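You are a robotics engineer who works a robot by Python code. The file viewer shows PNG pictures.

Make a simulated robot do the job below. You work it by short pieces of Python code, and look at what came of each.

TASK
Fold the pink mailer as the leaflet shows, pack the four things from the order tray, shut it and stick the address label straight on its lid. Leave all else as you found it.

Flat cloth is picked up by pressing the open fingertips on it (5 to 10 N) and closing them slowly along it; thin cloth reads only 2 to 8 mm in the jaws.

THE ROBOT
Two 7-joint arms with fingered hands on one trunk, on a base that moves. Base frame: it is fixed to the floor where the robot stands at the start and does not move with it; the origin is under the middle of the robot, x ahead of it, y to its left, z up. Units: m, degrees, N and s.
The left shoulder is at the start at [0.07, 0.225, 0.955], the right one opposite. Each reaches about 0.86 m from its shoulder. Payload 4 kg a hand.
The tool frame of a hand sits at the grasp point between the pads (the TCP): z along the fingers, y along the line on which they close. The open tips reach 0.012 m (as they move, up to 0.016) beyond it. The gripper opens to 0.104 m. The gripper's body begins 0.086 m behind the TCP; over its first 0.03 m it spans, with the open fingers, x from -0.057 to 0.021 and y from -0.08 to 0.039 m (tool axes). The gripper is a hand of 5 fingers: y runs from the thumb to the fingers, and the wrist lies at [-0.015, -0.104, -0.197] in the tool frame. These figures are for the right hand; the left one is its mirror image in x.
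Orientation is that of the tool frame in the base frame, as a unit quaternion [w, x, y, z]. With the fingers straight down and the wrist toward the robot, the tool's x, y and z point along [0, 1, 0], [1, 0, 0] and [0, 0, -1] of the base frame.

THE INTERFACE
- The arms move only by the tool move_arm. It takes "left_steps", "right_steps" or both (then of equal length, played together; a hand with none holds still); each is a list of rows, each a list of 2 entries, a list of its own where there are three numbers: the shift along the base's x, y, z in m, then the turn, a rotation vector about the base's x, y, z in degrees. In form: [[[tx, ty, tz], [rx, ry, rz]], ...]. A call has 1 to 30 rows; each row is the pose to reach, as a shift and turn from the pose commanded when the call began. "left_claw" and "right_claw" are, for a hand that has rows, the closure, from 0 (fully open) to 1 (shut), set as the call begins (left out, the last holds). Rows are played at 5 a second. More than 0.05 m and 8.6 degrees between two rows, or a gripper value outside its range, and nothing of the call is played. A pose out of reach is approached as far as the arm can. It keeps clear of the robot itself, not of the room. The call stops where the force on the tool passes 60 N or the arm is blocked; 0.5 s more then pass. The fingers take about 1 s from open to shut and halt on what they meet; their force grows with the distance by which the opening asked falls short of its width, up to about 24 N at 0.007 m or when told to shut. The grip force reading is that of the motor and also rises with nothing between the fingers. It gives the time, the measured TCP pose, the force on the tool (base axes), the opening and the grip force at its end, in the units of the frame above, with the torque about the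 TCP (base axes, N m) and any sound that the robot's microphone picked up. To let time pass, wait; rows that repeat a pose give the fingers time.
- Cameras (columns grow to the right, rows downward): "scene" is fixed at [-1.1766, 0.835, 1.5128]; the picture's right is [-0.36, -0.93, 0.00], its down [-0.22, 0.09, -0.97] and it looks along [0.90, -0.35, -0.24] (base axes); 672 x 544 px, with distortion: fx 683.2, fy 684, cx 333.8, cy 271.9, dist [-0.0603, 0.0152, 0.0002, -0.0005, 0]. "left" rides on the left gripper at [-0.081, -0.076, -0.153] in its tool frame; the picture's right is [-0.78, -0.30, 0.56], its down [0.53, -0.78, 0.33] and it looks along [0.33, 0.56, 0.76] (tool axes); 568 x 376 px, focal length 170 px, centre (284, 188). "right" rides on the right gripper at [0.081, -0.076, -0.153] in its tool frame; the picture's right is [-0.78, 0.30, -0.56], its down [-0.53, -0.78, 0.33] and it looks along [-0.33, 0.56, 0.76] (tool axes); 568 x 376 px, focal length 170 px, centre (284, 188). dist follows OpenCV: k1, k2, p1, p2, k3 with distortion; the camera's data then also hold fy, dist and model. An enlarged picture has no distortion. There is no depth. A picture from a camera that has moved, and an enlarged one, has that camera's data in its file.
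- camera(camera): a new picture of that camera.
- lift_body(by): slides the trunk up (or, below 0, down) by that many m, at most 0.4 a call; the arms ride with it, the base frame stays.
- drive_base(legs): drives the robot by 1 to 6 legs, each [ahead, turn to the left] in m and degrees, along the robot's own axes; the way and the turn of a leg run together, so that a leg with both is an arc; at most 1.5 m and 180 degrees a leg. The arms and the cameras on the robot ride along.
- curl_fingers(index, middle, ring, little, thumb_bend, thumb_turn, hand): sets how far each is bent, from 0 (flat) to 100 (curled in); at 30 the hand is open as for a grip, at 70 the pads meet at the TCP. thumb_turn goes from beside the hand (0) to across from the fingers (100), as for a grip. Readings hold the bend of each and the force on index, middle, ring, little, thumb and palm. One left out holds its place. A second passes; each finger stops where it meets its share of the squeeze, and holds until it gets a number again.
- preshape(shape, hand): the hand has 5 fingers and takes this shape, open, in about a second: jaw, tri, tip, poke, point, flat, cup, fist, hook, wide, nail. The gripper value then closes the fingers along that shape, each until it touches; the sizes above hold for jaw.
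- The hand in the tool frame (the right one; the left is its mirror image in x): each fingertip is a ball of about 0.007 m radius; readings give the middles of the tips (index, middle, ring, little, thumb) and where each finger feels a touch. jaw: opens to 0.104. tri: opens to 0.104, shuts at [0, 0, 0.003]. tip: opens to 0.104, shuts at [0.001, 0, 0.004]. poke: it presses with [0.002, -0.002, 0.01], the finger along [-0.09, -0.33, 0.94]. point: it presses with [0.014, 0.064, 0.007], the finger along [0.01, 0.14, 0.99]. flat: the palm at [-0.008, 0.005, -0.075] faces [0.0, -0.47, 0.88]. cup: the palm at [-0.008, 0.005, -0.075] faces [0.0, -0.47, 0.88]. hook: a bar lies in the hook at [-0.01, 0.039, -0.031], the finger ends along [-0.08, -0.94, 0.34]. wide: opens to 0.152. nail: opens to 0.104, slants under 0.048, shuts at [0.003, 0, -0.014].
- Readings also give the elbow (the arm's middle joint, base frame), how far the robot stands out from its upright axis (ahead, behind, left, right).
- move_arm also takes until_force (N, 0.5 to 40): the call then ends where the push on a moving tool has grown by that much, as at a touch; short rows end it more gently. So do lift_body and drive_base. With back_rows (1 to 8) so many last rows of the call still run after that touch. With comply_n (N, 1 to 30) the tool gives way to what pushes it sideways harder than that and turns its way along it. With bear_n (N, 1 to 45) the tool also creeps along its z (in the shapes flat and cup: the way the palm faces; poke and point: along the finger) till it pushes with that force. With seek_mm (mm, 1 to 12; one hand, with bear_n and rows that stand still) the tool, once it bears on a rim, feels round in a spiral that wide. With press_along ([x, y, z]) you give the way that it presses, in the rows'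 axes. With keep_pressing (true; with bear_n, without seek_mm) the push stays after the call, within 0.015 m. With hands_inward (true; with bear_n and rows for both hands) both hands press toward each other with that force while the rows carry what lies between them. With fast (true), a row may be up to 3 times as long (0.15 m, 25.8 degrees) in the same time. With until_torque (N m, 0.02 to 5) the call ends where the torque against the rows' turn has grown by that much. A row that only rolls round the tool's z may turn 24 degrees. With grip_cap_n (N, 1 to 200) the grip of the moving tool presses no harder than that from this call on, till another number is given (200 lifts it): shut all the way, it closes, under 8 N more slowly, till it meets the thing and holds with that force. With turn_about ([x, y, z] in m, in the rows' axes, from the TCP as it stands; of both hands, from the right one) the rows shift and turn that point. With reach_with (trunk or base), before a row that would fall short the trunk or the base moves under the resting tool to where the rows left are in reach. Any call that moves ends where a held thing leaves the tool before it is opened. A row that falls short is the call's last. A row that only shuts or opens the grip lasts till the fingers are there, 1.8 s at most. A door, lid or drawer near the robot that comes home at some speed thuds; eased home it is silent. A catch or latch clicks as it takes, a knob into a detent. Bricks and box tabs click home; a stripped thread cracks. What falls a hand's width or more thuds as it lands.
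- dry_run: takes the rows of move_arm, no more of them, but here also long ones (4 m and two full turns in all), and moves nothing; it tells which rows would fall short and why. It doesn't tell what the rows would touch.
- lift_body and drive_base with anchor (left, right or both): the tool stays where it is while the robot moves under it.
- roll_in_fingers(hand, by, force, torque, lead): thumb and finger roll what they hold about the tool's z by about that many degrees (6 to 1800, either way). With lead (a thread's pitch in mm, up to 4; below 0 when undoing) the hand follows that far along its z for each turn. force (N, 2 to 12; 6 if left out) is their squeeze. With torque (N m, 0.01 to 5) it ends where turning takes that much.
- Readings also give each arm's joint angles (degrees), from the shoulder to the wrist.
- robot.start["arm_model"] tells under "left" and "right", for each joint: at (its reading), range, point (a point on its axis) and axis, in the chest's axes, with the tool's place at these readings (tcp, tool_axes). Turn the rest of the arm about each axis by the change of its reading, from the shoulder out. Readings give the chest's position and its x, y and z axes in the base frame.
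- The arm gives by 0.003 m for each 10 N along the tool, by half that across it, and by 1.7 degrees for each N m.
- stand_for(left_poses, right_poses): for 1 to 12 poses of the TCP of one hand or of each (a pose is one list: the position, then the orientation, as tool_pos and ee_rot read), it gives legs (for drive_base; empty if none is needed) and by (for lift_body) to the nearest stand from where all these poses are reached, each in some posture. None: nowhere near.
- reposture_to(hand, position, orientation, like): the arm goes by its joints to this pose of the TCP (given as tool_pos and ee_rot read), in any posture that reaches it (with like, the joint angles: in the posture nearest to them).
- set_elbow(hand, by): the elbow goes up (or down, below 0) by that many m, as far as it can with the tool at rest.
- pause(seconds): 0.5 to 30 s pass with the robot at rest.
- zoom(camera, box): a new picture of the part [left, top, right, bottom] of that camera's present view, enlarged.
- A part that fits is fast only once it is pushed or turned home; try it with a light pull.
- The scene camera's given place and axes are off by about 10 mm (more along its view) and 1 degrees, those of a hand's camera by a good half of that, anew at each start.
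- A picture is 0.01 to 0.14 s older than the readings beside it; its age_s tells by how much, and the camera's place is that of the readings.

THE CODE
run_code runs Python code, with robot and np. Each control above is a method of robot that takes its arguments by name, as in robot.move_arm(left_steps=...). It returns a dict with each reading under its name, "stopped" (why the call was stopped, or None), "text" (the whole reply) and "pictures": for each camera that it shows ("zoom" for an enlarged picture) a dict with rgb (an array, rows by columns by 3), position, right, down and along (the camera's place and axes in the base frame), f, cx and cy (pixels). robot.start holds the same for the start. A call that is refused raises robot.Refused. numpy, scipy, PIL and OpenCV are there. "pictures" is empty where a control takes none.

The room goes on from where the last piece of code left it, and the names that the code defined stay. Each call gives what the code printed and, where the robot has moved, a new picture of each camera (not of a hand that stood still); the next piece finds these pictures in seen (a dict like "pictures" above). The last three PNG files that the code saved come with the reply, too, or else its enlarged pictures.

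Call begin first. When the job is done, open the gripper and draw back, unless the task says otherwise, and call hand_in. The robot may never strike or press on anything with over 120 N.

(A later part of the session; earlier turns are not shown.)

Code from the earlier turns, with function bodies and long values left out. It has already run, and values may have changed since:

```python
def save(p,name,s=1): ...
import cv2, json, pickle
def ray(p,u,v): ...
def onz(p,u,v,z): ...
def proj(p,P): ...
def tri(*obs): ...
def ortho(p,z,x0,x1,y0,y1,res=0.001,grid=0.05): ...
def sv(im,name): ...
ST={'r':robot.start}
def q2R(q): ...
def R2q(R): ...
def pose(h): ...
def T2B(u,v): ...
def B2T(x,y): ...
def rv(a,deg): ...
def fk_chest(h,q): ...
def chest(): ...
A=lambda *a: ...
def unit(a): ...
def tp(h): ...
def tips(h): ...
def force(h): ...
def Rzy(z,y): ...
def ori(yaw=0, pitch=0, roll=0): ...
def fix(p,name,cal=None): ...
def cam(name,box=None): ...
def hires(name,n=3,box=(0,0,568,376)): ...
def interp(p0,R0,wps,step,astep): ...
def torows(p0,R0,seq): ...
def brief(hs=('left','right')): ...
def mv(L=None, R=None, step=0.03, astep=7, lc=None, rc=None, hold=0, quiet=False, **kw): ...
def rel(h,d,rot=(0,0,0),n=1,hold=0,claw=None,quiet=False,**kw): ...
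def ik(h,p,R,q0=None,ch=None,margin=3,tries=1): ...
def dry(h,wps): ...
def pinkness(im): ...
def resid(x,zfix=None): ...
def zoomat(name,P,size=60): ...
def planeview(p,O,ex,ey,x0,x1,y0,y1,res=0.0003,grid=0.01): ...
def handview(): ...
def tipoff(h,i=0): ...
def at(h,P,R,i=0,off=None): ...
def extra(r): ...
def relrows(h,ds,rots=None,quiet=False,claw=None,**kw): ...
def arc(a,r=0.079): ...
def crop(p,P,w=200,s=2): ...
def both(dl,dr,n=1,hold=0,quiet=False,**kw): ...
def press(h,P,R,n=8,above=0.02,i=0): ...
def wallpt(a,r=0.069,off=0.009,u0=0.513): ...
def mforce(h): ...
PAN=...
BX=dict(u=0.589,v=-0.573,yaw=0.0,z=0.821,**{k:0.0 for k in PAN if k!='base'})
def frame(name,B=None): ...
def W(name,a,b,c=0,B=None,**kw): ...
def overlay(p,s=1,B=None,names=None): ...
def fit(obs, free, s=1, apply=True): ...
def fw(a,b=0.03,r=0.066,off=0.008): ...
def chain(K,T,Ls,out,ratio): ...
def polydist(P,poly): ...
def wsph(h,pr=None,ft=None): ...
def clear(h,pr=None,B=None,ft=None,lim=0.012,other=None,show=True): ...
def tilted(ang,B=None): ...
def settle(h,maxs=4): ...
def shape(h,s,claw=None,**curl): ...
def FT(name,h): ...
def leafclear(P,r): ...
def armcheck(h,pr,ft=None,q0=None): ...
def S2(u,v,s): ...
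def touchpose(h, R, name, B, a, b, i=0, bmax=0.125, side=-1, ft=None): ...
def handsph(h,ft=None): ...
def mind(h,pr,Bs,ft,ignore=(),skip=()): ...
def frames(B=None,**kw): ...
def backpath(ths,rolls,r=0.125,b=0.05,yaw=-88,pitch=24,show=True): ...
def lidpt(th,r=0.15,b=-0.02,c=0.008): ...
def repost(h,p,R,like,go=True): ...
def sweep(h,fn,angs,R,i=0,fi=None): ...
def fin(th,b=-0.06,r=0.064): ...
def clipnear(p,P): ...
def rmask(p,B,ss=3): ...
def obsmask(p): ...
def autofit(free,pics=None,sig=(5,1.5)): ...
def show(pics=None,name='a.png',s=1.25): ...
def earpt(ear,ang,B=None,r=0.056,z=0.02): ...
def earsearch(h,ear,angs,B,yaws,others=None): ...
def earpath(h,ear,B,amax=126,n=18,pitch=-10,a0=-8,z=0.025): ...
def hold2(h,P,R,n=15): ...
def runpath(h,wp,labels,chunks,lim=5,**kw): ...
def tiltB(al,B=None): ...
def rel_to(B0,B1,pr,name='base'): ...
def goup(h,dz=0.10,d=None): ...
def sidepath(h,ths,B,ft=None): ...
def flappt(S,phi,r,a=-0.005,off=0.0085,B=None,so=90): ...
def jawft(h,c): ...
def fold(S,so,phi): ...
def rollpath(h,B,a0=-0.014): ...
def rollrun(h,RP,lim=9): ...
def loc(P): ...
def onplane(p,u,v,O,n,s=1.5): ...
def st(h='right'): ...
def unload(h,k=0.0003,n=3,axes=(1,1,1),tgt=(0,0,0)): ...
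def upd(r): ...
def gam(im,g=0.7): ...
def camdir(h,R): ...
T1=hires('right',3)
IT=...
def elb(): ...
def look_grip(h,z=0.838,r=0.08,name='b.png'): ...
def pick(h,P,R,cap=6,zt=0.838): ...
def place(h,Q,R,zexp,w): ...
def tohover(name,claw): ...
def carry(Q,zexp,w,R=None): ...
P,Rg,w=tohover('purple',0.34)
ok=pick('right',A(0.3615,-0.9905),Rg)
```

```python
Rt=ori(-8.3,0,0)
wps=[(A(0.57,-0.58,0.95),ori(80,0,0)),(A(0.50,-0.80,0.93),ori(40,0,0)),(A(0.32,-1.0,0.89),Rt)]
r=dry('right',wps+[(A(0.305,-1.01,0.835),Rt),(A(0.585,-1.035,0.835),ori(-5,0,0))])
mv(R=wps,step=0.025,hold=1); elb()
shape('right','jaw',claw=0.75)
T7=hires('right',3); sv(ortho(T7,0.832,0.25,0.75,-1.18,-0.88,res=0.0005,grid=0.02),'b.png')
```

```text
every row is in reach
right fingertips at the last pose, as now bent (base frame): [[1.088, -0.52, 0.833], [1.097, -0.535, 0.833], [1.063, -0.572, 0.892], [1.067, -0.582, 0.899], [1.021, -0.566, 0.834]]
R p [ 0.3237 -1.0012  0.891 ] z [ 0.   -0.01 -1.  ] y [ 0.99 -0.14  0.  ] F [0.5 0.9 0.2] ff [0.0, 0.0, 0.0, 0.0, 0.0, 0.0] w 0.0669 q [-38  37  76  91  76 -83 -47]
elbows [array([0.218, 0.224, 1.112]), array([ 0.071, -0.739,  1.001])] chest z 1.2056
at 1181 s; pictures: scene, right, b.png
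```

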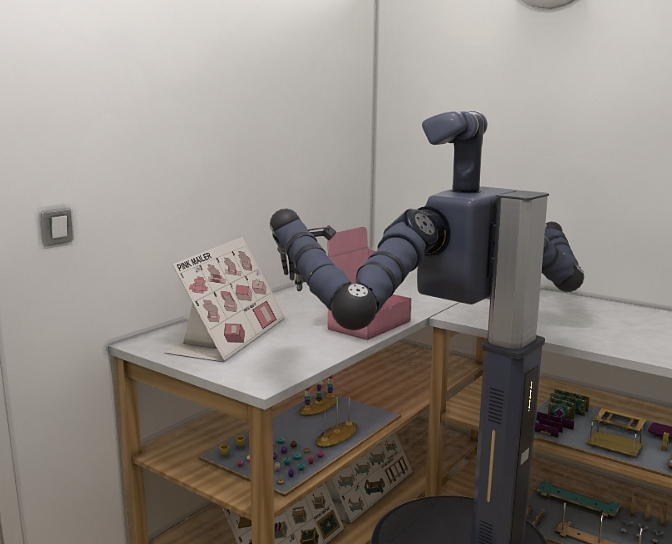

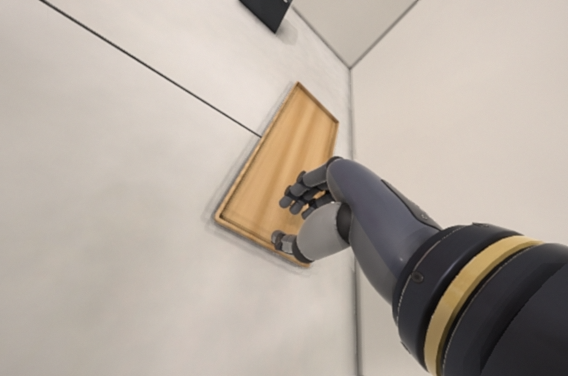

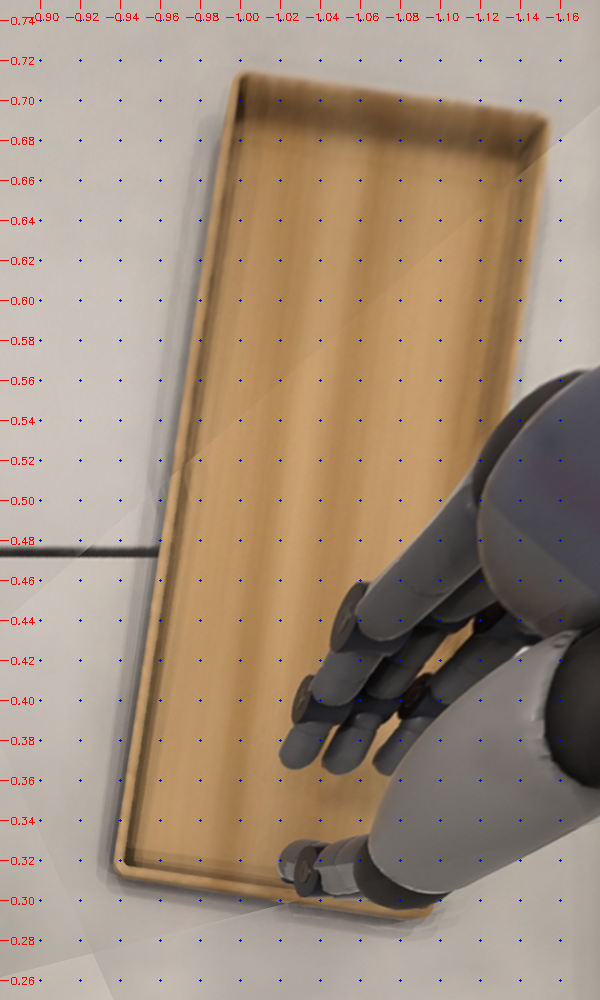

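```python
shape('right','tri',claw=0.75)
Rt=ori(-8.6,0,0); P0=A(0.3045,-1.017,0)
mv(R=[(P0+A(0,0,0.86),Rt),(P0+A(0,0,0.846),Rt)],step=0.012,hold=1,quiet=True)
rel('right',[0,0,-0.014],n=7,until_force=2)
rel('right',[0,0,0],claw=1,hold=6,grip_cap_n=6); pg=tp('right')[0]
P1=A(0.585,-1.039,0); R1=ori(-5.25,0,0); zg=min(pg[2],0.836)
mv(R=[(P0+0.5*(P1-P0)+A(0,0,zg),ori(-6.5,0,0))],step=0.008,until_force=6)
T8=hires('right',3); sv(ortho(T8,0.832,0.40,0.90,-1.18,-0.88,res=0.0005,grid=0.02),'b.png')
```

```text
STOPPED stopped in row 7 (right hand): the force on the tool changed by as much as was asked; the commanded pose now lies on the row's line, as far along as the tool got
R p [ 0.3012 -1.0167  0.8353] z [-0.  0. -1.] y [ 0.99 -0.14 -0.  ] F [0.8 0.1 0.2] ff [0.0, 0.6, 0.0, 0.0, 0.1, 0.1] w 0.025 q [-36  36  73  81  76 -79 -56]
R p [ 0.3002 -1.0177  0.8373] z [-0.  0. -1.] y [ 0.99 -0.14 -0.  ] F [ 1.1 -0.3  0.5] ff [3.4, 4.1, 0.1, 0.0, 6.4, 0.1] w 0.0 q [-36  36  73  81  76 -79 -56]
R p [ 0.4464 -1.0278  0.8371] z [-0. -0. -1.] y [ 0.99 -0.12 -0.  ] F [-0.8  0.4  0.6] ff [5.6, 2.6, 0.0, 0.0, 7.7, 0.0] w 0.0 q [-20  46  53  75  70 -72 -46]
at 1198 s; pictures: scene, right, b.png
```

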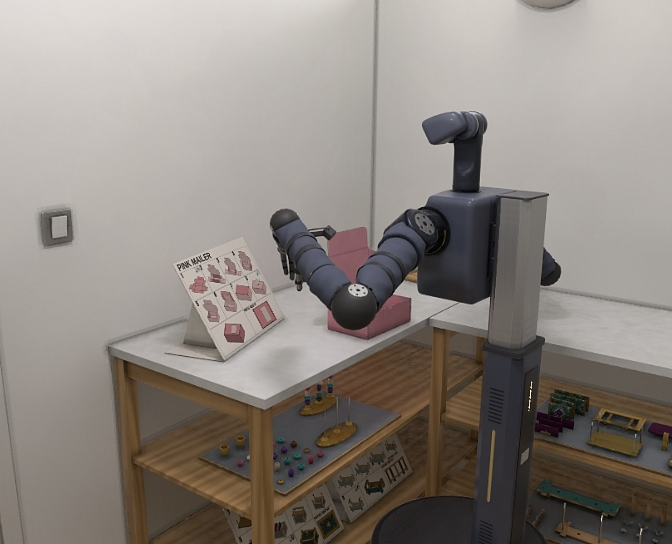

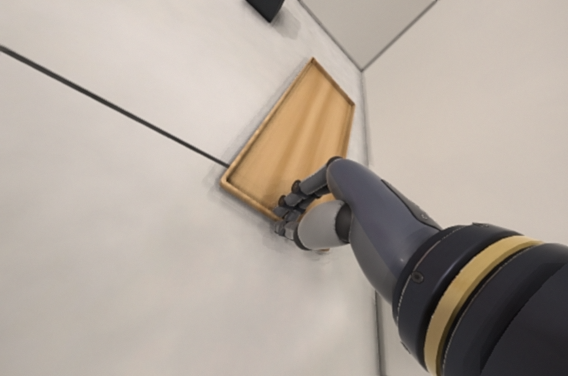

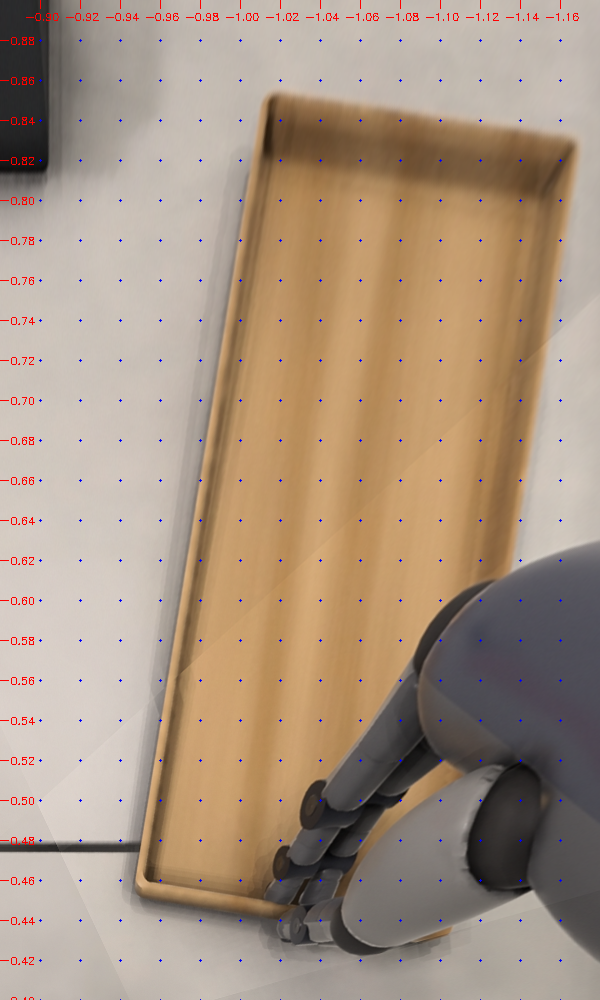

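```python
mv(R=[(A(0.446,-1.070,zg),ori(0,0,0)),(A(0.582,-1.069,zg),ori(0,0,0)),(A(0.585,-1.039,zg),R1)],step=0.006,until_force=6)
rel('right',[0,0,0],claw=0.75,hold=4,quiet=True); settle('right')
goup('right',0.08)
mv(R=[(A(0.62,-0.92,0.98),ori(-60,5,0))],step=0.025,hold=1)
T9=hires('right',3)
sv(np.hstack([ortho(T,0.832,0.52,1.05,-1.22,-0.76,res=0.0007) for T in (T1,T9)]),'b.png')
```

```text
R p [ 0.5842 -1.0382  0.8361] z [ 0.  0. -1.] y [ 1.   -0.09  0.  ] F [-0.9 -1.1  2.9] ff [4.8, 4.4, 0.0, 0.0, 7.6, 0.0] w 0.0 q [ 11  54  24  54  66 -67 -45]
R p [ 0.6199 -0.9189  0.9804] z [ 0.04 -0.08 -1.  ] y [ 0.49 -0.86  0.09] F [-0.1  0.4  0.5] ff [0.0, 0.0, 0.0, 0.1, 0.0, 0.0] w 0.0259 q [ 12  52  14 105  19 -96  48]
at 1213 s; pictures: scene, right, b.png
```

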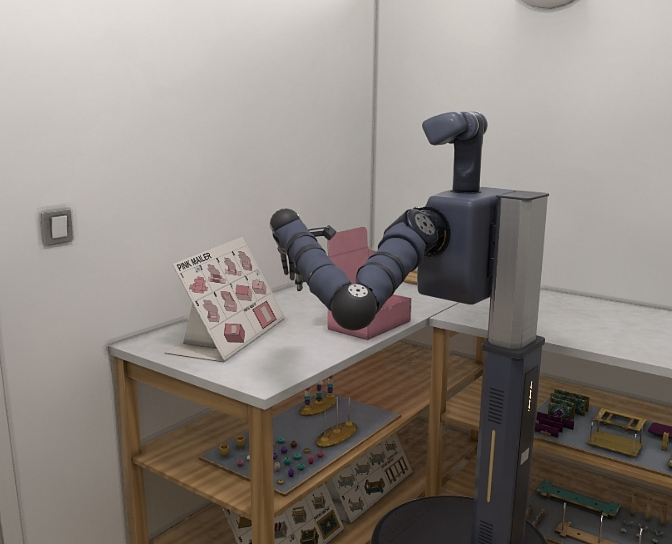

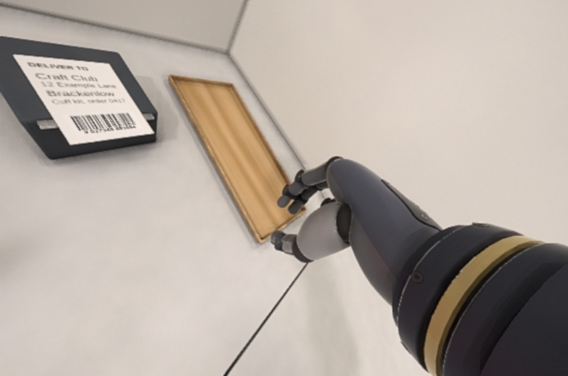

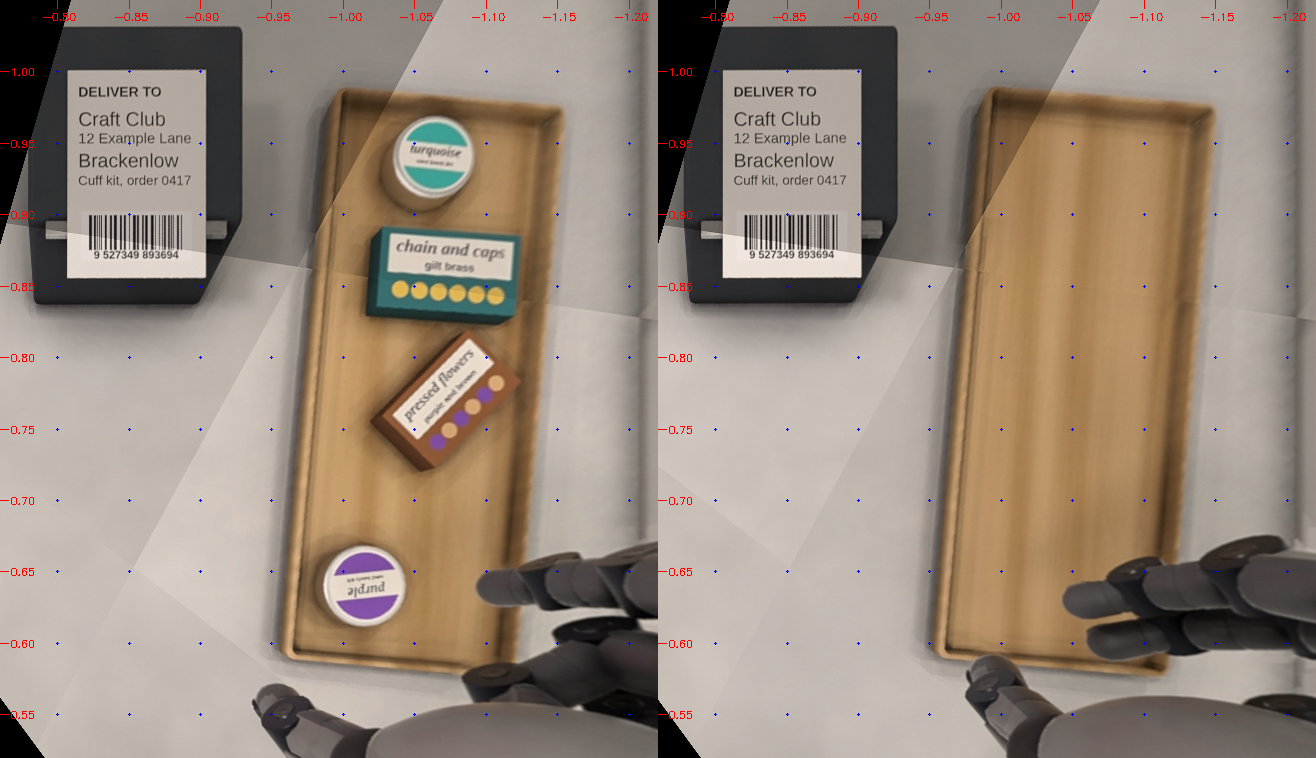

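```python
mv(R=[(A(0.56,-0.78,0.98),ori(10,0,0))],step=0.025,quiet=True)
upd(robot.lift_body(by=0.12)); elb()
shape('right','poke'); shape('left','point',index=0,thumb_bend=100,thumb_turn=100); brief()
pics=autofit(['u','v','yaw','back','lid']); show(pics)
def tuckpath(B,th=20,amax=102,b=0.075):
    out=[]
    for t in np.linspace(-7,th,7): out.append((dict(lid=t,tuck=max(0,t*0.3)),0.056))
    for f in np.arange(12,amax+1,6): out.append((dict(lid=th,tuck=f),0.056))
    return [(at('right',W('tuck',0.304+r,b,-0.008,B,**kw),ori(30,15,0),off=FT('poke','right')[0]),kw) for kw,r in out]
TP=tuckpath(BX)
Rm=ori(-68,28,0); prM=at('left',W('lid',0.155+0.126,0.075,0.008,lid=20),Rm)
armcheck('left',prM)
for pr,kw in TP[::4]+[TP[-1]]:
    print(kw); clear('right',pr,dict(BX,**kw),other=wsph('left',prM),lim=0.015); clear('left',prM,dict(BX,**kw),lim=0.015); armcheck('right',pr)
```

```text
elbows [array([0.219, 0.225, 1.23 ]), array([ 0.2  , -0.801,  1.127])] chest z 1.3237
L p [ 0.5392 -0.0023  1.1832] z [ 0.09 -0.16 -0.98] y [ 0.49 -0.85  0.18] F [0.3 0.6 0. ] ff [0.1, 0.0, 0.0, 0.0, 0.0, 0.0] w 0.0466 q [-41  66  62 131 113 -75 -33]
R p [ 0.5597 -0.7795  1.1006] z [-0.  0. -1.] y [ 0.98  0.18 -0.  ] F [ 0.5 -0.9 -0.5] ff [0.0, 0.1, 0.1, 0.0, 0.0, 0.1] w 0.0001 q [-10  51  36 120  68 -89  -7]
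{'u': 0.5982, 'v': -0.4327, 'yaw': -3.1, 'back': 86.0, 'lid': 0.9} rms 0.138
l ik 0.0871 [-63 144  19 124 108  26 -19] elbow [0.53 0.08 1.43] wrist [ 0.57 -0.08  1.17] leaf 0.237 0.300 forearm z 0.300
{'lid': np.float64(-7.0), 'tuck': 0}
r tuck/index_tip:0 tuck/index:0 tuck/middle:9 tuck/middle_tip:9 tuck/thumb:10 tuck/thumb_tip:10 tuck/ring:14 tuck/ring_tip:14 other/index_tip/index:105
l 
r ik 0.0000 [ 40  21 -39 114  31 -77  20] elbow [ 0.44 -0.66  1.09] wrist [ 0.61 -0.46  1.27] leaf 0.238 0.398 forearm z 0.224
{'lid': np.float64(11.0), 'tuck': np.float64(3.3)}
r tuck/index_tip:0 tuck/thumb:6 tuck/thumb_tip:6 tuck/index:6 tuck/middle:14 tuck/middle_tip:14 other/index_tip/index:67
l duL/little:8 duL/palm:14
r ik 0.0000 [ 35  23 -40 128  27 -84  26] elbow [ 0.42 -0.67  1.08] wrist [ 0.54 -0.45  1.27] leaf 0.297 0.454 forearm z 0.209
{'lid': 20, 'tuck': np.int64(18)}
r tuck/index_tip:0 tuck/thumb:7 tuck/thumb_tip:7 tuck/index:12 other/index_tip/index:52
l duL/little:-9 duL/ring:-1 lid/index_tip:0 lid/index:2 tuck/index:7 duL/index:7 tuck/index_tip:8 duL/middle:11 duL/index_tip:12 duL/little_tip:12 duL/palm:13
r ik 0.0000 [ 29  23 -41 136  22 -88  27] elbow [ 0.39 -0.66  1.06] wrist [ 0.49 -0.45  1.26] leaf 0.332 0.488 forearm z 0.190
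{'lid': 20, 'tuck': np.int64(42)}
r tuck/index_tip:0 tuck/thumb:13 tuck/thumb_tip:13 other/index_tip/index:46
l duL/little:-9 duL/ring:-1 lid/index_tip:0 lid/index:2 tuck/index:6 duL/index:7 tuck/index_tip:8 duL/middle:11 duL/index_tip:12 duL/little_tip:12 duL/palm:13
r ik 0.0000 [ 23  23 -41 138  18 -87  26] elbow [ 0.37 -0.66  1.05] wrist [ 0.48 -0.45  1.25] leaf 0.342 0.497 forearm z 0.175
{'lid': 20, 'tuck': np.int64(66)}
r tuck/index_tip:0 other/index_tip/index:41
l duL/little:-9 duL/ring:-1 lid/index_tip:0 lid/index:2 tuck/index:2 tuck/index_tip:7 duL/index:7 duL/middle:11 duL/index_tip:12 duL/little_tip:12 duL/palm:13
r ik 0.0000 [ 17  22 -40 139  14 -84  22] elbow [ 0.33 -0.65  1.03] wrist [ 0.46 -0.45  1.22] leaf 0.343 0.498 forearm z 0.160
{'lid': 20, 'tuck': np.int64(90)}
r tuck/index_tip:0 tuck/index:15 other/index/index:34
l duL/little:-9 tuck/index:-3 duL/ring:-1 lid/index_tip:0 lid/index:2 tuck/index_tip:3 duL/index:7 duL/middle:11 duL/index_tip:12 duL/little_tip:12 duL/palm:13
r ik 0.0000 [ 11  20 -39 137  11 -80  18] elbow [ 0.3  -0.64  1.02] wrist [ 0.46 -0.45  1.2 ] leaf 0.334 0.489 forearm z 0.148
{'lid': 20, 'tuck': np.int64(102)}
r tuck/index_tip:0 tuck/index:13 other/index/index:28
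l duL/little:-9 tuck/index:-6 duL/ring:-1 lid/index_tip:0 tuck/index_tip:1 lid/index:2 duL/index:7 duL/middle:11 duL/index_tip:12 duL/little_tip:12 duL/palm:13
r ik 0.0000 [  9  20 -38 136  10 -78  16] elbow [ 0.29 -0.64  1.01] wrist [ 0.47 -0.45  1.19] leaf 0.327 0.482 forearm z 0.145
at 1228 s; pictures: scene, right, left, a.png
```

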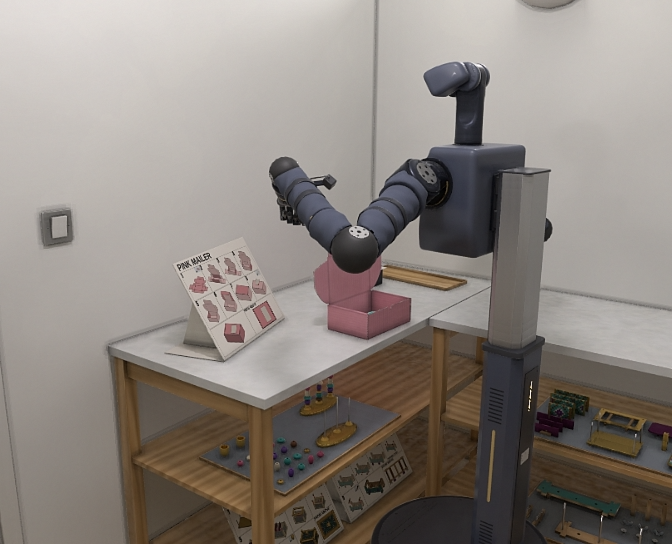

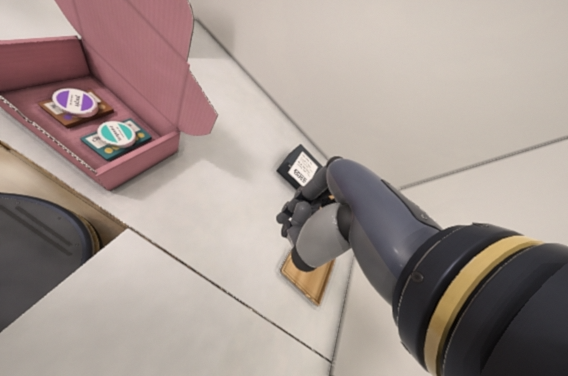

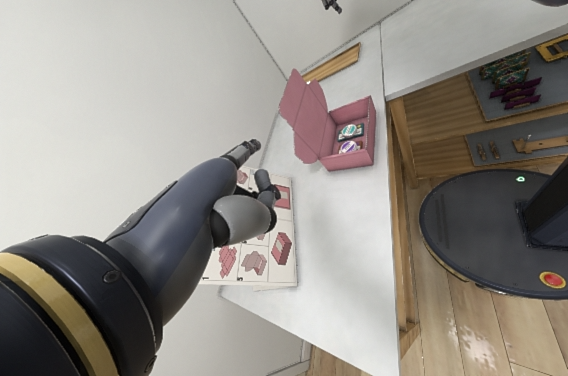

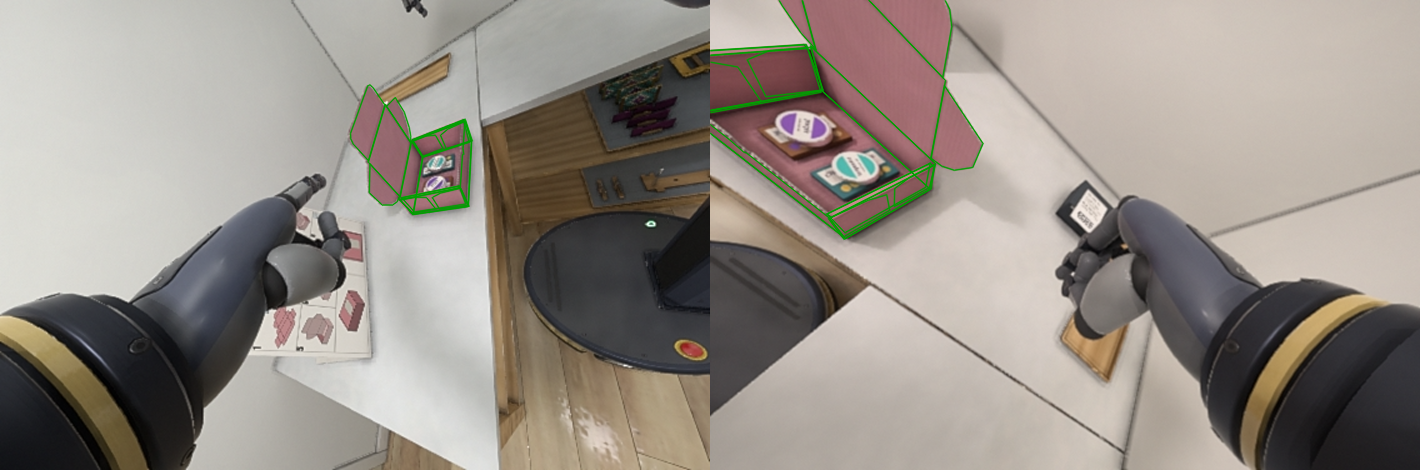

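```python
ftL=FT('bar','left'); Bs=[frames(lid=20,tuck=f) for f in (0,50,90,104)]+[frames(lid=0)]
res=[]
for yw in (-70,-62,-54,-46):
  for pt in (30,38,46,54):
    for ro in (-20,0,20):
      R=ori(yw,pt,0); R=rv(R@unit(A(0,0.79,0.61)),ro)@R
      pr=at('left',W('lid',0.155+0.123,0.08,0.008,lid=20),R,off=ftL[0])
      m=mind('left',pr,Bs,ftL,ignore=('index_tip','index'),skip=tuple(PAN))
      m2=mind('left',pr,Bs,ftL,ignore=('index_tip',),skip=('lid',))
      e,q,el,wr=ik('left',*pr,q0=[10,45,-35,110,110,-55,-80])
      res.append((min(m[0],0.012)+min(m2[0],0.003)*3,yw,pt,ro,round(m[0],4),m[1:],round(m2[0],4),m2[1:],round(e,4),np.round(q).astype(int).tolist()))
for r in sorted(res,key=lambda x:-x[0])[:16]: print(r[1:])
```

```text
(-54, 46, -20, 0.0202, ('duL', 'palm'), 0.0053, ('tuck', 'index'), np.float64(0.0), [-5, 29, -33, 104, 110, -20, -71])
(-54, 54, -20, 0.0198, ('duL', 'palm'), 0.0081, ('lid', 'index'), np.float64(0.0), [-8, 19, -25, 96, 123, -31, -92])
(-54, 54, 0, 0.0168, ('duL', 'palm'), 0.0067, ('tuck', 'index'), np.float64(0.0001), [-10, 17, -21, 99, 117, -28, -106])
(-46, 54, -20, 0.0277, ('soL', 'middle'), 0.0062, ('tuck', 'index'), np.float64(0.0001), [-13, 14, -22, 99, 120, -25, -95])
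(-46, 54, 0, 0.0283, ('duL', 'little'), 0.004, ('tuck', 'index'), np.float64(0.0001), [-15, 11, -19, 102, 113, -23, -109])
(-54, 46, 0, 0.0158, ('duL', 'palm'), 0.0029, ('tuck', 'index'), np.float64(0.0), [-6, 29, -32, 106, 100, -15, -80])
(-46, 54, 20, 0.0203, ('duL', 'little'), 0.0026, ('tuck', 'index'), np.float64(0.0001), [-18, 6, -14, 104, 108, -23, -126])
(-46, 46, -20, 0.0281, ('tuck', 'thumb_tip'), 0.0023, ('tuck', 'index'), np.float64(0.0001), [-8, 28, -35, 108, 104, -8, -68])
(-54, 38, -20, 0.0196, ('duL', 'palm'), 0.0017, ('tuck', 'index'), np.float64(0.0001), [2, 38, -42, 111, 73, -13, -25])
(-54, 54, 20, 0.0078, ('duL', 'little'), 0.0051, ('tuck', 'index'), np.float64(0.0), [-12, 13, -17, 101, 112, -27, -124])
(-62, 46, -20, 0.0073, ('duL', 'palm'), 0.0051, ('lid', 'index'), np.float64(0.0), [0, 30, -32, 100, 114, -30, -73])
(-62, 38, -20, 0.0072, ('duL', 'palm'), 0.0041, ('lid', 'index'), np.float64(0.0), [5, 39, -40, 107, 98, -23, -49])
(-62, 54, -20, 0.0067, ('duL', 'palm'), 0.0059, ('lid', 'index'), np.float64(0.0001), [-2, 22, -27, 92, 125, -39, -90])
(-62, 54, 0, 0.0043, ('duL', 'palm'), 0.0043, ('duL', 'palm'), np.float64(0.0), [-4, 20, -23, 94, 120, -36, -105])
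(-62, 46, 0, 0.0042, ('duL', 'palm'), 0.0042, ('duL', 'palm'), np.float64(0.0), [-2, 29, -30, 102, 107, -26, -86])
(-46, 46, 0, 0.0285, ('duL', 'palm'), -0.0, ('tuck', 'index'), np.float64(0.0001), [-12, 23, -29, 110, 75, -9, -62])
at 1228 s; pictures: none, as the robot has not moved
```

```python
Rm=ori(-54,48,0); Rm=rv(Rm@unit(A(0,0.79,0.61)),-15)@Rm
prM=at('left',W('lid',0.155+0.123,0.08,0.008,lid=20),Rm)
qM=armcheck('left',prM,q0=[-5,29,-33,104,110,-20,-71])
hov=(prM[0]+A(-0.02,0.12,0.02),Rm)
qH=armcheck('left',hov,q0=qM)
repost('left',*hov,qH,go=False)
dry('left',[(A(0.54,-0.05,1.05),ori(-75,25,0)),hov,prM])
```

```text
l ik 0.0000 [ -6  26 -29 104 111 -22 -79] elbow [0.26 0.05 1.02] wrist [ 0.51 -0.13  0.98] leaf 0.242 0.276 forearm z 0.105
l ik 0.0000 [-19  36 -11 109 125 -34 -85] elbow [0.21 0.11 1.06] wrist [ 0.49 -0.01  1.  ] leaf 0.241 0.276 forearm z 0.125
[-19.  36. -11. 109. 125. -34. -85.] [([0.54, -0.0, 1.18], 0.289), ([0.55, -0.01, 1.16], 0.273), ([0.56, -0.02, 1.13], 0.254), ([0.57, -0.04, 1.1], 0.232), ([0.58, -0.06, 1.07], 0.205), ([0.59, -0.08, 1.04], 0.173), ([0.59, -0.12, 1.01], 0.137), ([0.59, -0.16, 0.98], 0.099), ([0.59, -0.2, 0.95], 0.072)]
every row is in reach
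left fingertips at the last pose, as now bent (base frame): [[0.732, 0.054, 1.016], [0.648, 0.098, 0.957], [0.649, 0.114, 0.956], [0.652, 0.126, 0.956], [0.682, 0.064, 0.982]]
at 1228 s; pictures: scene
```

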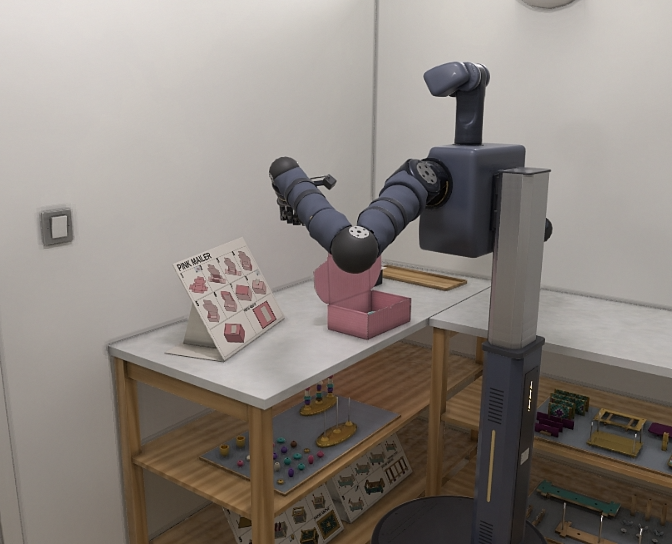

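```python
repost('left',*hov,qH)
mv(L=[prM],step=0.012,hold=1); elb()
def tuckpath(B,th=20,amax=102,b=0.08):
    out=[]
    for t in np.linspace(-7,th,7): out.append((dict(lid=t,tuck=max(0,t*0.3)),0.056))
    for f in np.arange(12,amax+1,6): out.append((dict(lid=th,tuck=f),0.056))
    return [(at('right',W('tuck',0.304+r,b,-0.008,B,**kw),ori(45,8,0),0),kw) for kw,r in out]
TP=tuckpath(BX)
for pr,kw in TP[::4]+[TP[-1]]: clear('right',pr,dict(BX,**kw),other=wsph('left'),lim=0.008)
p0,R0=TP[0][0]
wps=[(A(0.56,-0.62,1.16),ori(30,5,0)),(A(0.66,-0.45,1.16),R0),(p0+A(0,0,0.05),R0),(p0,R0)]
r=dry('right',wps+[x[0] for x in TP[3::3]])
if 'every row' in r['text']: mv(R=wps,step=0.02,hold=1); elb()
show()
```

```text
[-19.  36. -11. 109. 125. -34. -85.] [([0.54, -0.0, 1.18], 0.289), ([0.55, -0.01, 1.16], 0.273), ([0.56, -0.02, 1.13], 0.254), ([0.57, -0.04, 1.1], 0.232), ([0.58, -0.06, 1.07], 0.205), ([0.59, -0.08, 1.04], 0.173), ([0.59, -0.12, 1.01], 0.137), ([0.59, -0.16, 0.98], 0.099), ([0.59, -0.2, 0.95], 0.072)]
L p [ 0.5898 -0.2013  0.9469] z [ 0.27 -0.71 -0.65] y [ 0.53 -0.45  0.72] F [-0.1  0.1 -0.2] ff [0.1, 0.1, 0.0, 0.1, 0.1, 0.0] w 0.0466 q [-20  33  -9 108 121 -36 -83]
L p [ 0.607  -0.3248  0.9277] z [ 0.27 -0.72 -0.64] y [ 0.52 -0.45  0.73] F [-0.1  0.3  0.2] ff [0.0, 0.0, 0.0, 0.0, 0.1, 0.0] w 0.0456 q [ -8  24 -27 103 107 -24 -77]
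elbows [array([0.251, 0.038, 1.017]), array([ 0.201, -0.801,  1.126])] chest z 1.3245
r tuck/index_tip:0 tuck/index:1 tuck/thumb:6 tuck/thumb_tip:7 other/index_tip/index_tip:111
r tuck/index_tip:0 tuck/thumb:4 tuck/thumb_tip:5 tuck/index:7 other/index_tip/index:80
r tuck/index_tip:0 other/index_tip/index:65
r tuck/index_tip:0 other/index_tip/index:57
r tuck/index_tip:0 other/index_tip/index:46
r tuck/index_tip:0 other/index_tip/index:34
r tuck/index_tip:0 other/index_tip/index:27
every row is in reach
right fingertips at the last pose, as now bent (base frame): [[0.685, 0.028, 1.03], [0.694, 0.014, 1.079], [0.709, 0.006, 1.086], [0.72, 0.002, 1.093], [0.679, 0.019, 1.073]]
R p [ 0.7345 -0.3618  1.0997] z [ 0.11  0.09 -0.99] y [0.7  0.7  0.14] F [ 0.2 -0.   0.1] ff [0.0, 0.0, 0.0, 0.0, 0.0, 0.0] w 0.0001 q [ 47  21 -41 105  48 -78   5]
elbows [array([0.252, 0.035, 1.017]), array([ 0.466, -0.66 ,  1.122])] chest z 1.3244
at 1239 s; pictures: scene, right, left, a.png
```

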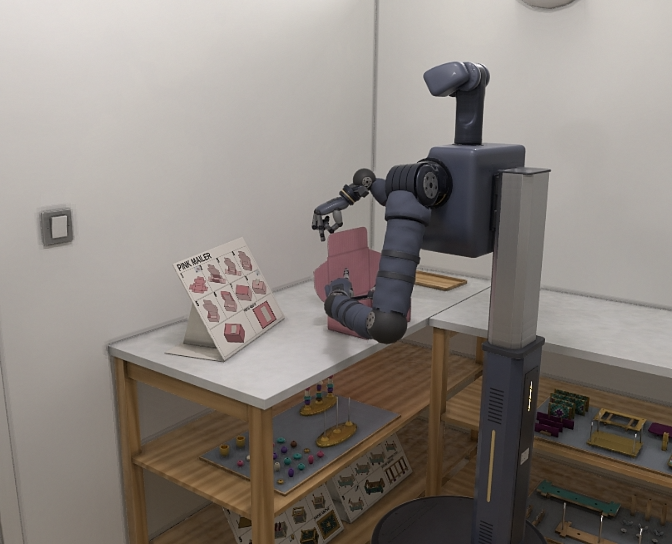

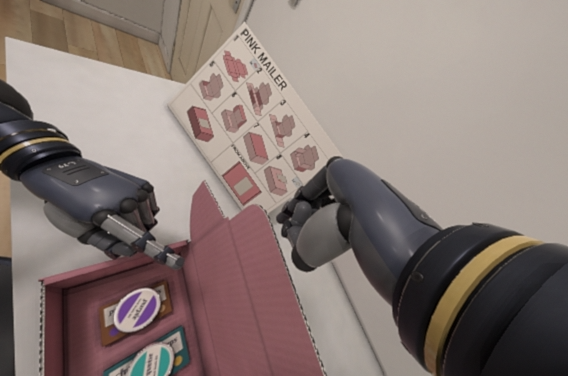

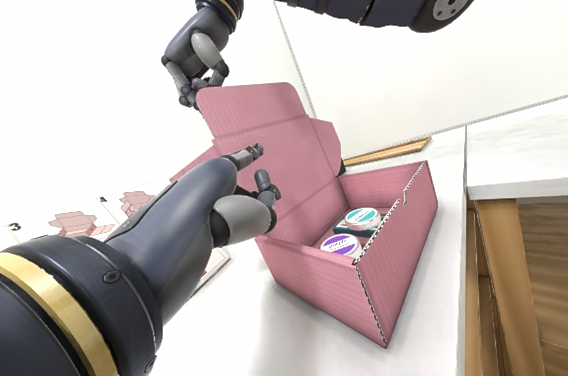

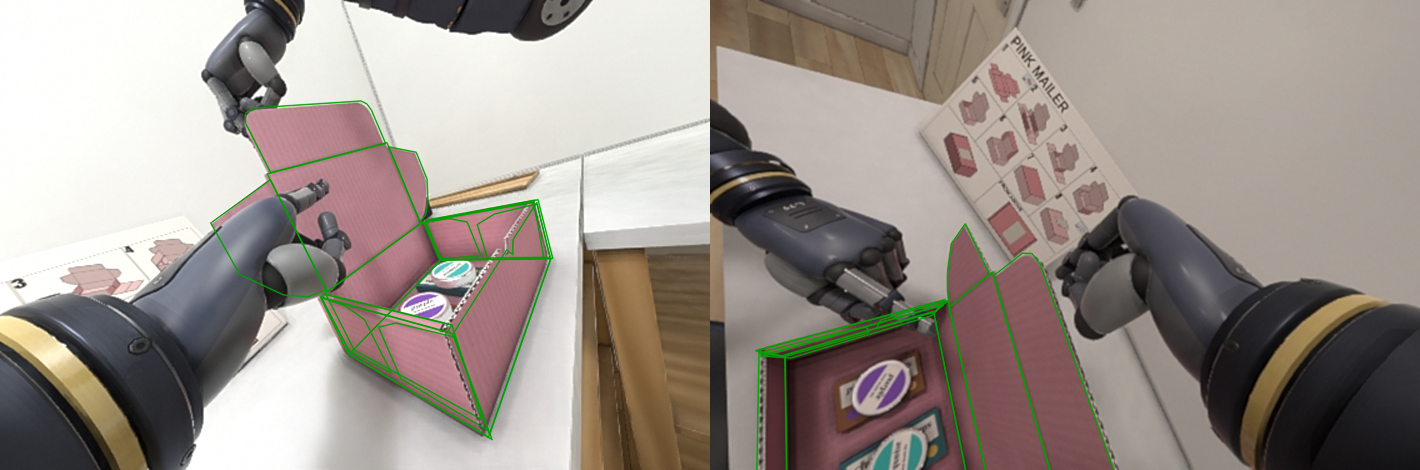

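```python
def step_fit(h,seg,free,pics_=('left','right')):
    r=mv(**{h[0].upper():[x[0] for x in seg]},step=0.008,astep=5,hold=2,quiet=True)
    print(seg[-1][1],'L',ST['r']['left_finger forces'],'R',ST['r']['right_finger forces'],np.round(mforce(h),1))
    BX.update({k:float(v) for k,v in seg[-1][1].items()})
    return autofit(free,[cam(n) for n in pics_])
Bplan=dict(BX)
pics=step_fit('right',TP[1:5],['u','v','yaw','back','lid','tuck'])
pics=step_fit('right',TP[5:8],['u','v','yaw','back','lid','tuck'])
show(pics)
```

```text
{'lid': np.float64(11.0), 'tuck': np.float64(3.3)} L [0.0, 0.0, 0.0, 0.0, 0.1, 0.0] R [0.6, 0.0, 0.0, 0.0, 0.0, 0.0] [ 0.7 -0.  -0.1]
{'u': 0.6017, 'v': -0.4315, 'yaw': -2.9, 'back': 85.9, 'lid': 14.7, 'tuck': -2.4} rms 0.167
{'lid': 20, 'tuck': np.int64(12)} L [4.2, 0.0, 0.1, 0.1, 0.1, 0.0] R [3.4, 0.0, 0.0, 0.0, 0.0, 0.0] [ 2.7 -1.1  1.6]
{'u': 0.5958, 'v': -0.4286, 'yaw': 0.2, 'back': 87.8, 'lid': 16.0, 'tuck': 9.3} rms 0.216
at 1245 s; pictures: scene, right, a.png
```

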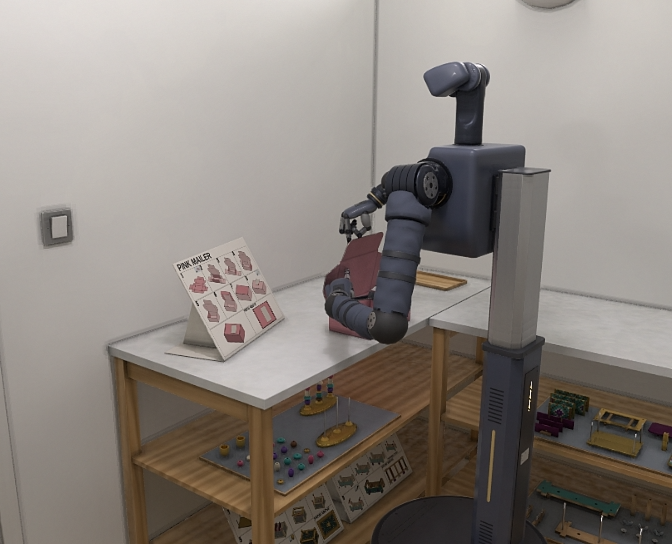

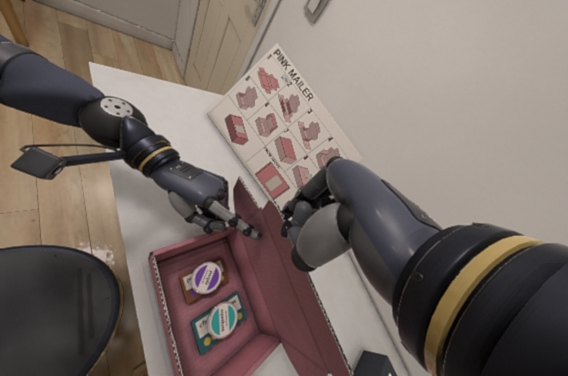

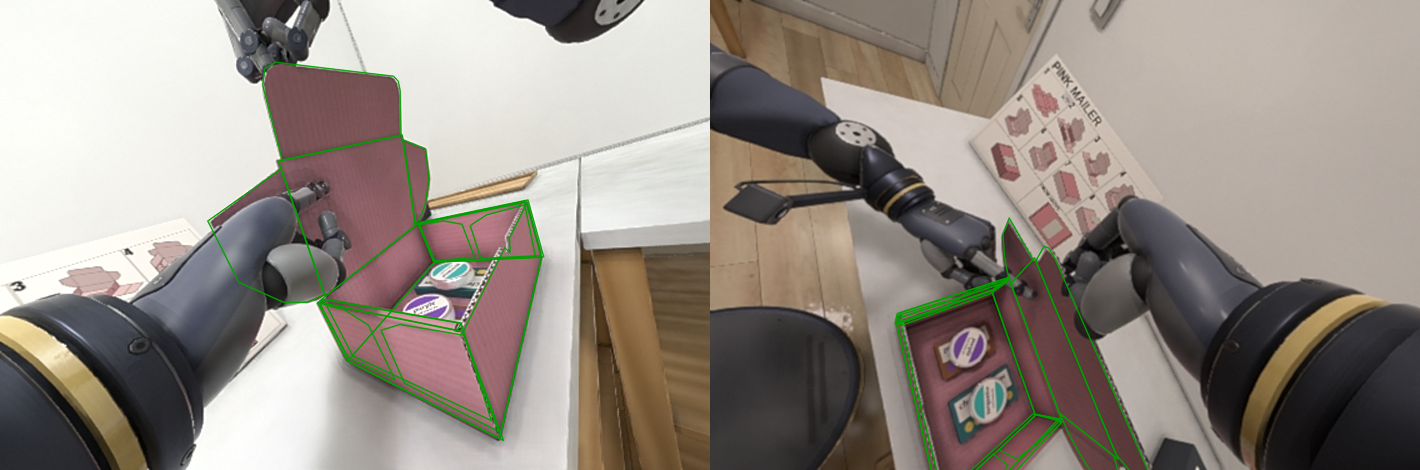

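```python
def locp(name,P):
    R,t=frame(name); return (np.array(P)-t)@R
def tuckstep(f1,bo=0.0):
    m=locp('lid',tips('left')[0]); c=locp('tuck',tips('right')[0]); print('mandrel',np.round(m,3),'pusher',np.round(c,3))
    fs=np.linspace(BX['tuck'],f1,4)[1:]
    seg=[(at('right',W('tuck',0.304+0.056,m[1]+bo,-0.008,tuck=f),ori(45,8,0),0),dict(tuck=float(f))) for f in fs]
    return step_fit('right',seg,['u','v','yaw','back','lid','tuck'])
for f in (25,42):
    pics=tuckstep(f,-0.002)
show(pics)
```

```text
mandrel [0.269 0.068 0.008] pusher [ 0.357  0.074 -0.009]
{'tuck': 25.0} L [4.5, 0.0, 0.1, 0.1, 0.0, 0.0] R [3.6, 0.0, 0.1, 0.1, 0.0, 0.0] [3.4 1.4 1.4]
{'u': 0.6043, 'v': -0.4321, 'yaw': -1.9, 'back': 91.4, 'lid': 17.3, 'tuck': 14.2} rms 0.117
mandrel [0.271 0.07  0.009] pusher [ 0.361  0.07  -0.009]
{'tuck': 42.0} L [4.0, 0.1, 0.0, 0.1, 0.1, 0.1] R [3.3, 0.1, 0.0, 0.0, 0.0, 0.0] [3.7 0.6 1.7]
{'u': 0.6269, 'v': -0.4398, 'yaw': -6.7, 'back': 97.6, 'lid': 22.2, 'tuck': 12.7} rms 0.213
at 1248 s; pictures: scene, right, left, a.png
```

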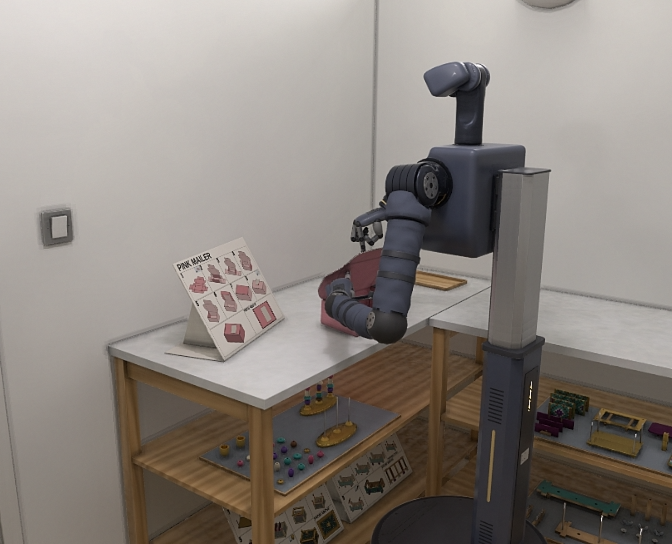

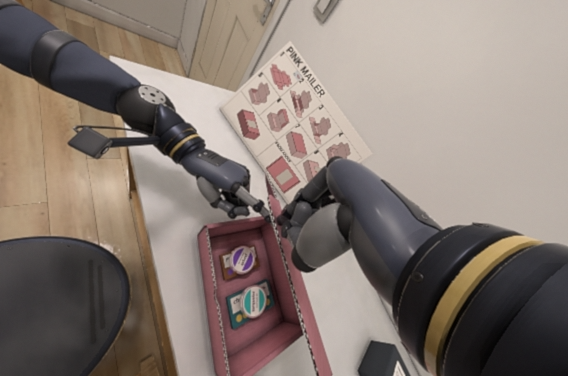

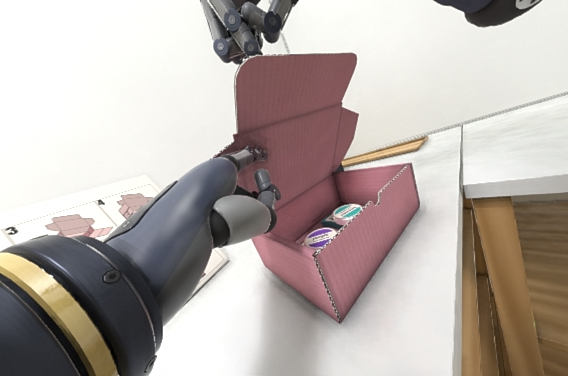

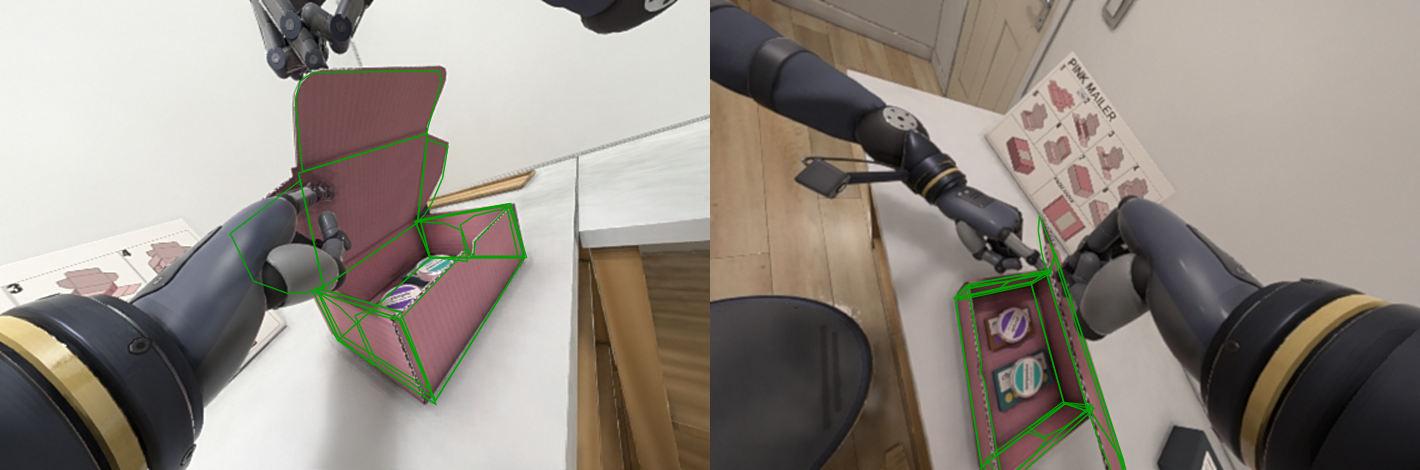

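```python
p,R=tp('right'); n_=frame('tuck')[0][:,2]
mv(R=[(p+A(0.02,0,0.015),R),(p+A(0.05,0,0.035),R),(p+A(0.08,0,0.05),R)],step=0.006,hold=2)
BX.update(back=90,lid=10,tuck=0)
pics=autofit(['u','v','yaw','back','lid','tuck'],sig=(10,5,1.5)); show(pics)
```

```text
R p [ 0.6679 -0.365   1.1279] z [ 0.1   0.09 -0.99] y [0.7  0.7  0.14] F [-0.4 -0.2 -0.1] ff [0.0, 0.1, 0.1, 0.0, 0.0, 0.0] w 0.0001 q [ 45  24 -39 120  49 -86  13]
{'u': 0.624, 'v': -0.4318, 'yaw': -4.6, 'back': 89.4, 'lid': 14.3, 'tuck': 5.2} rms 0.149
at 1252 s; pictures: scene, right, left, a.png
```

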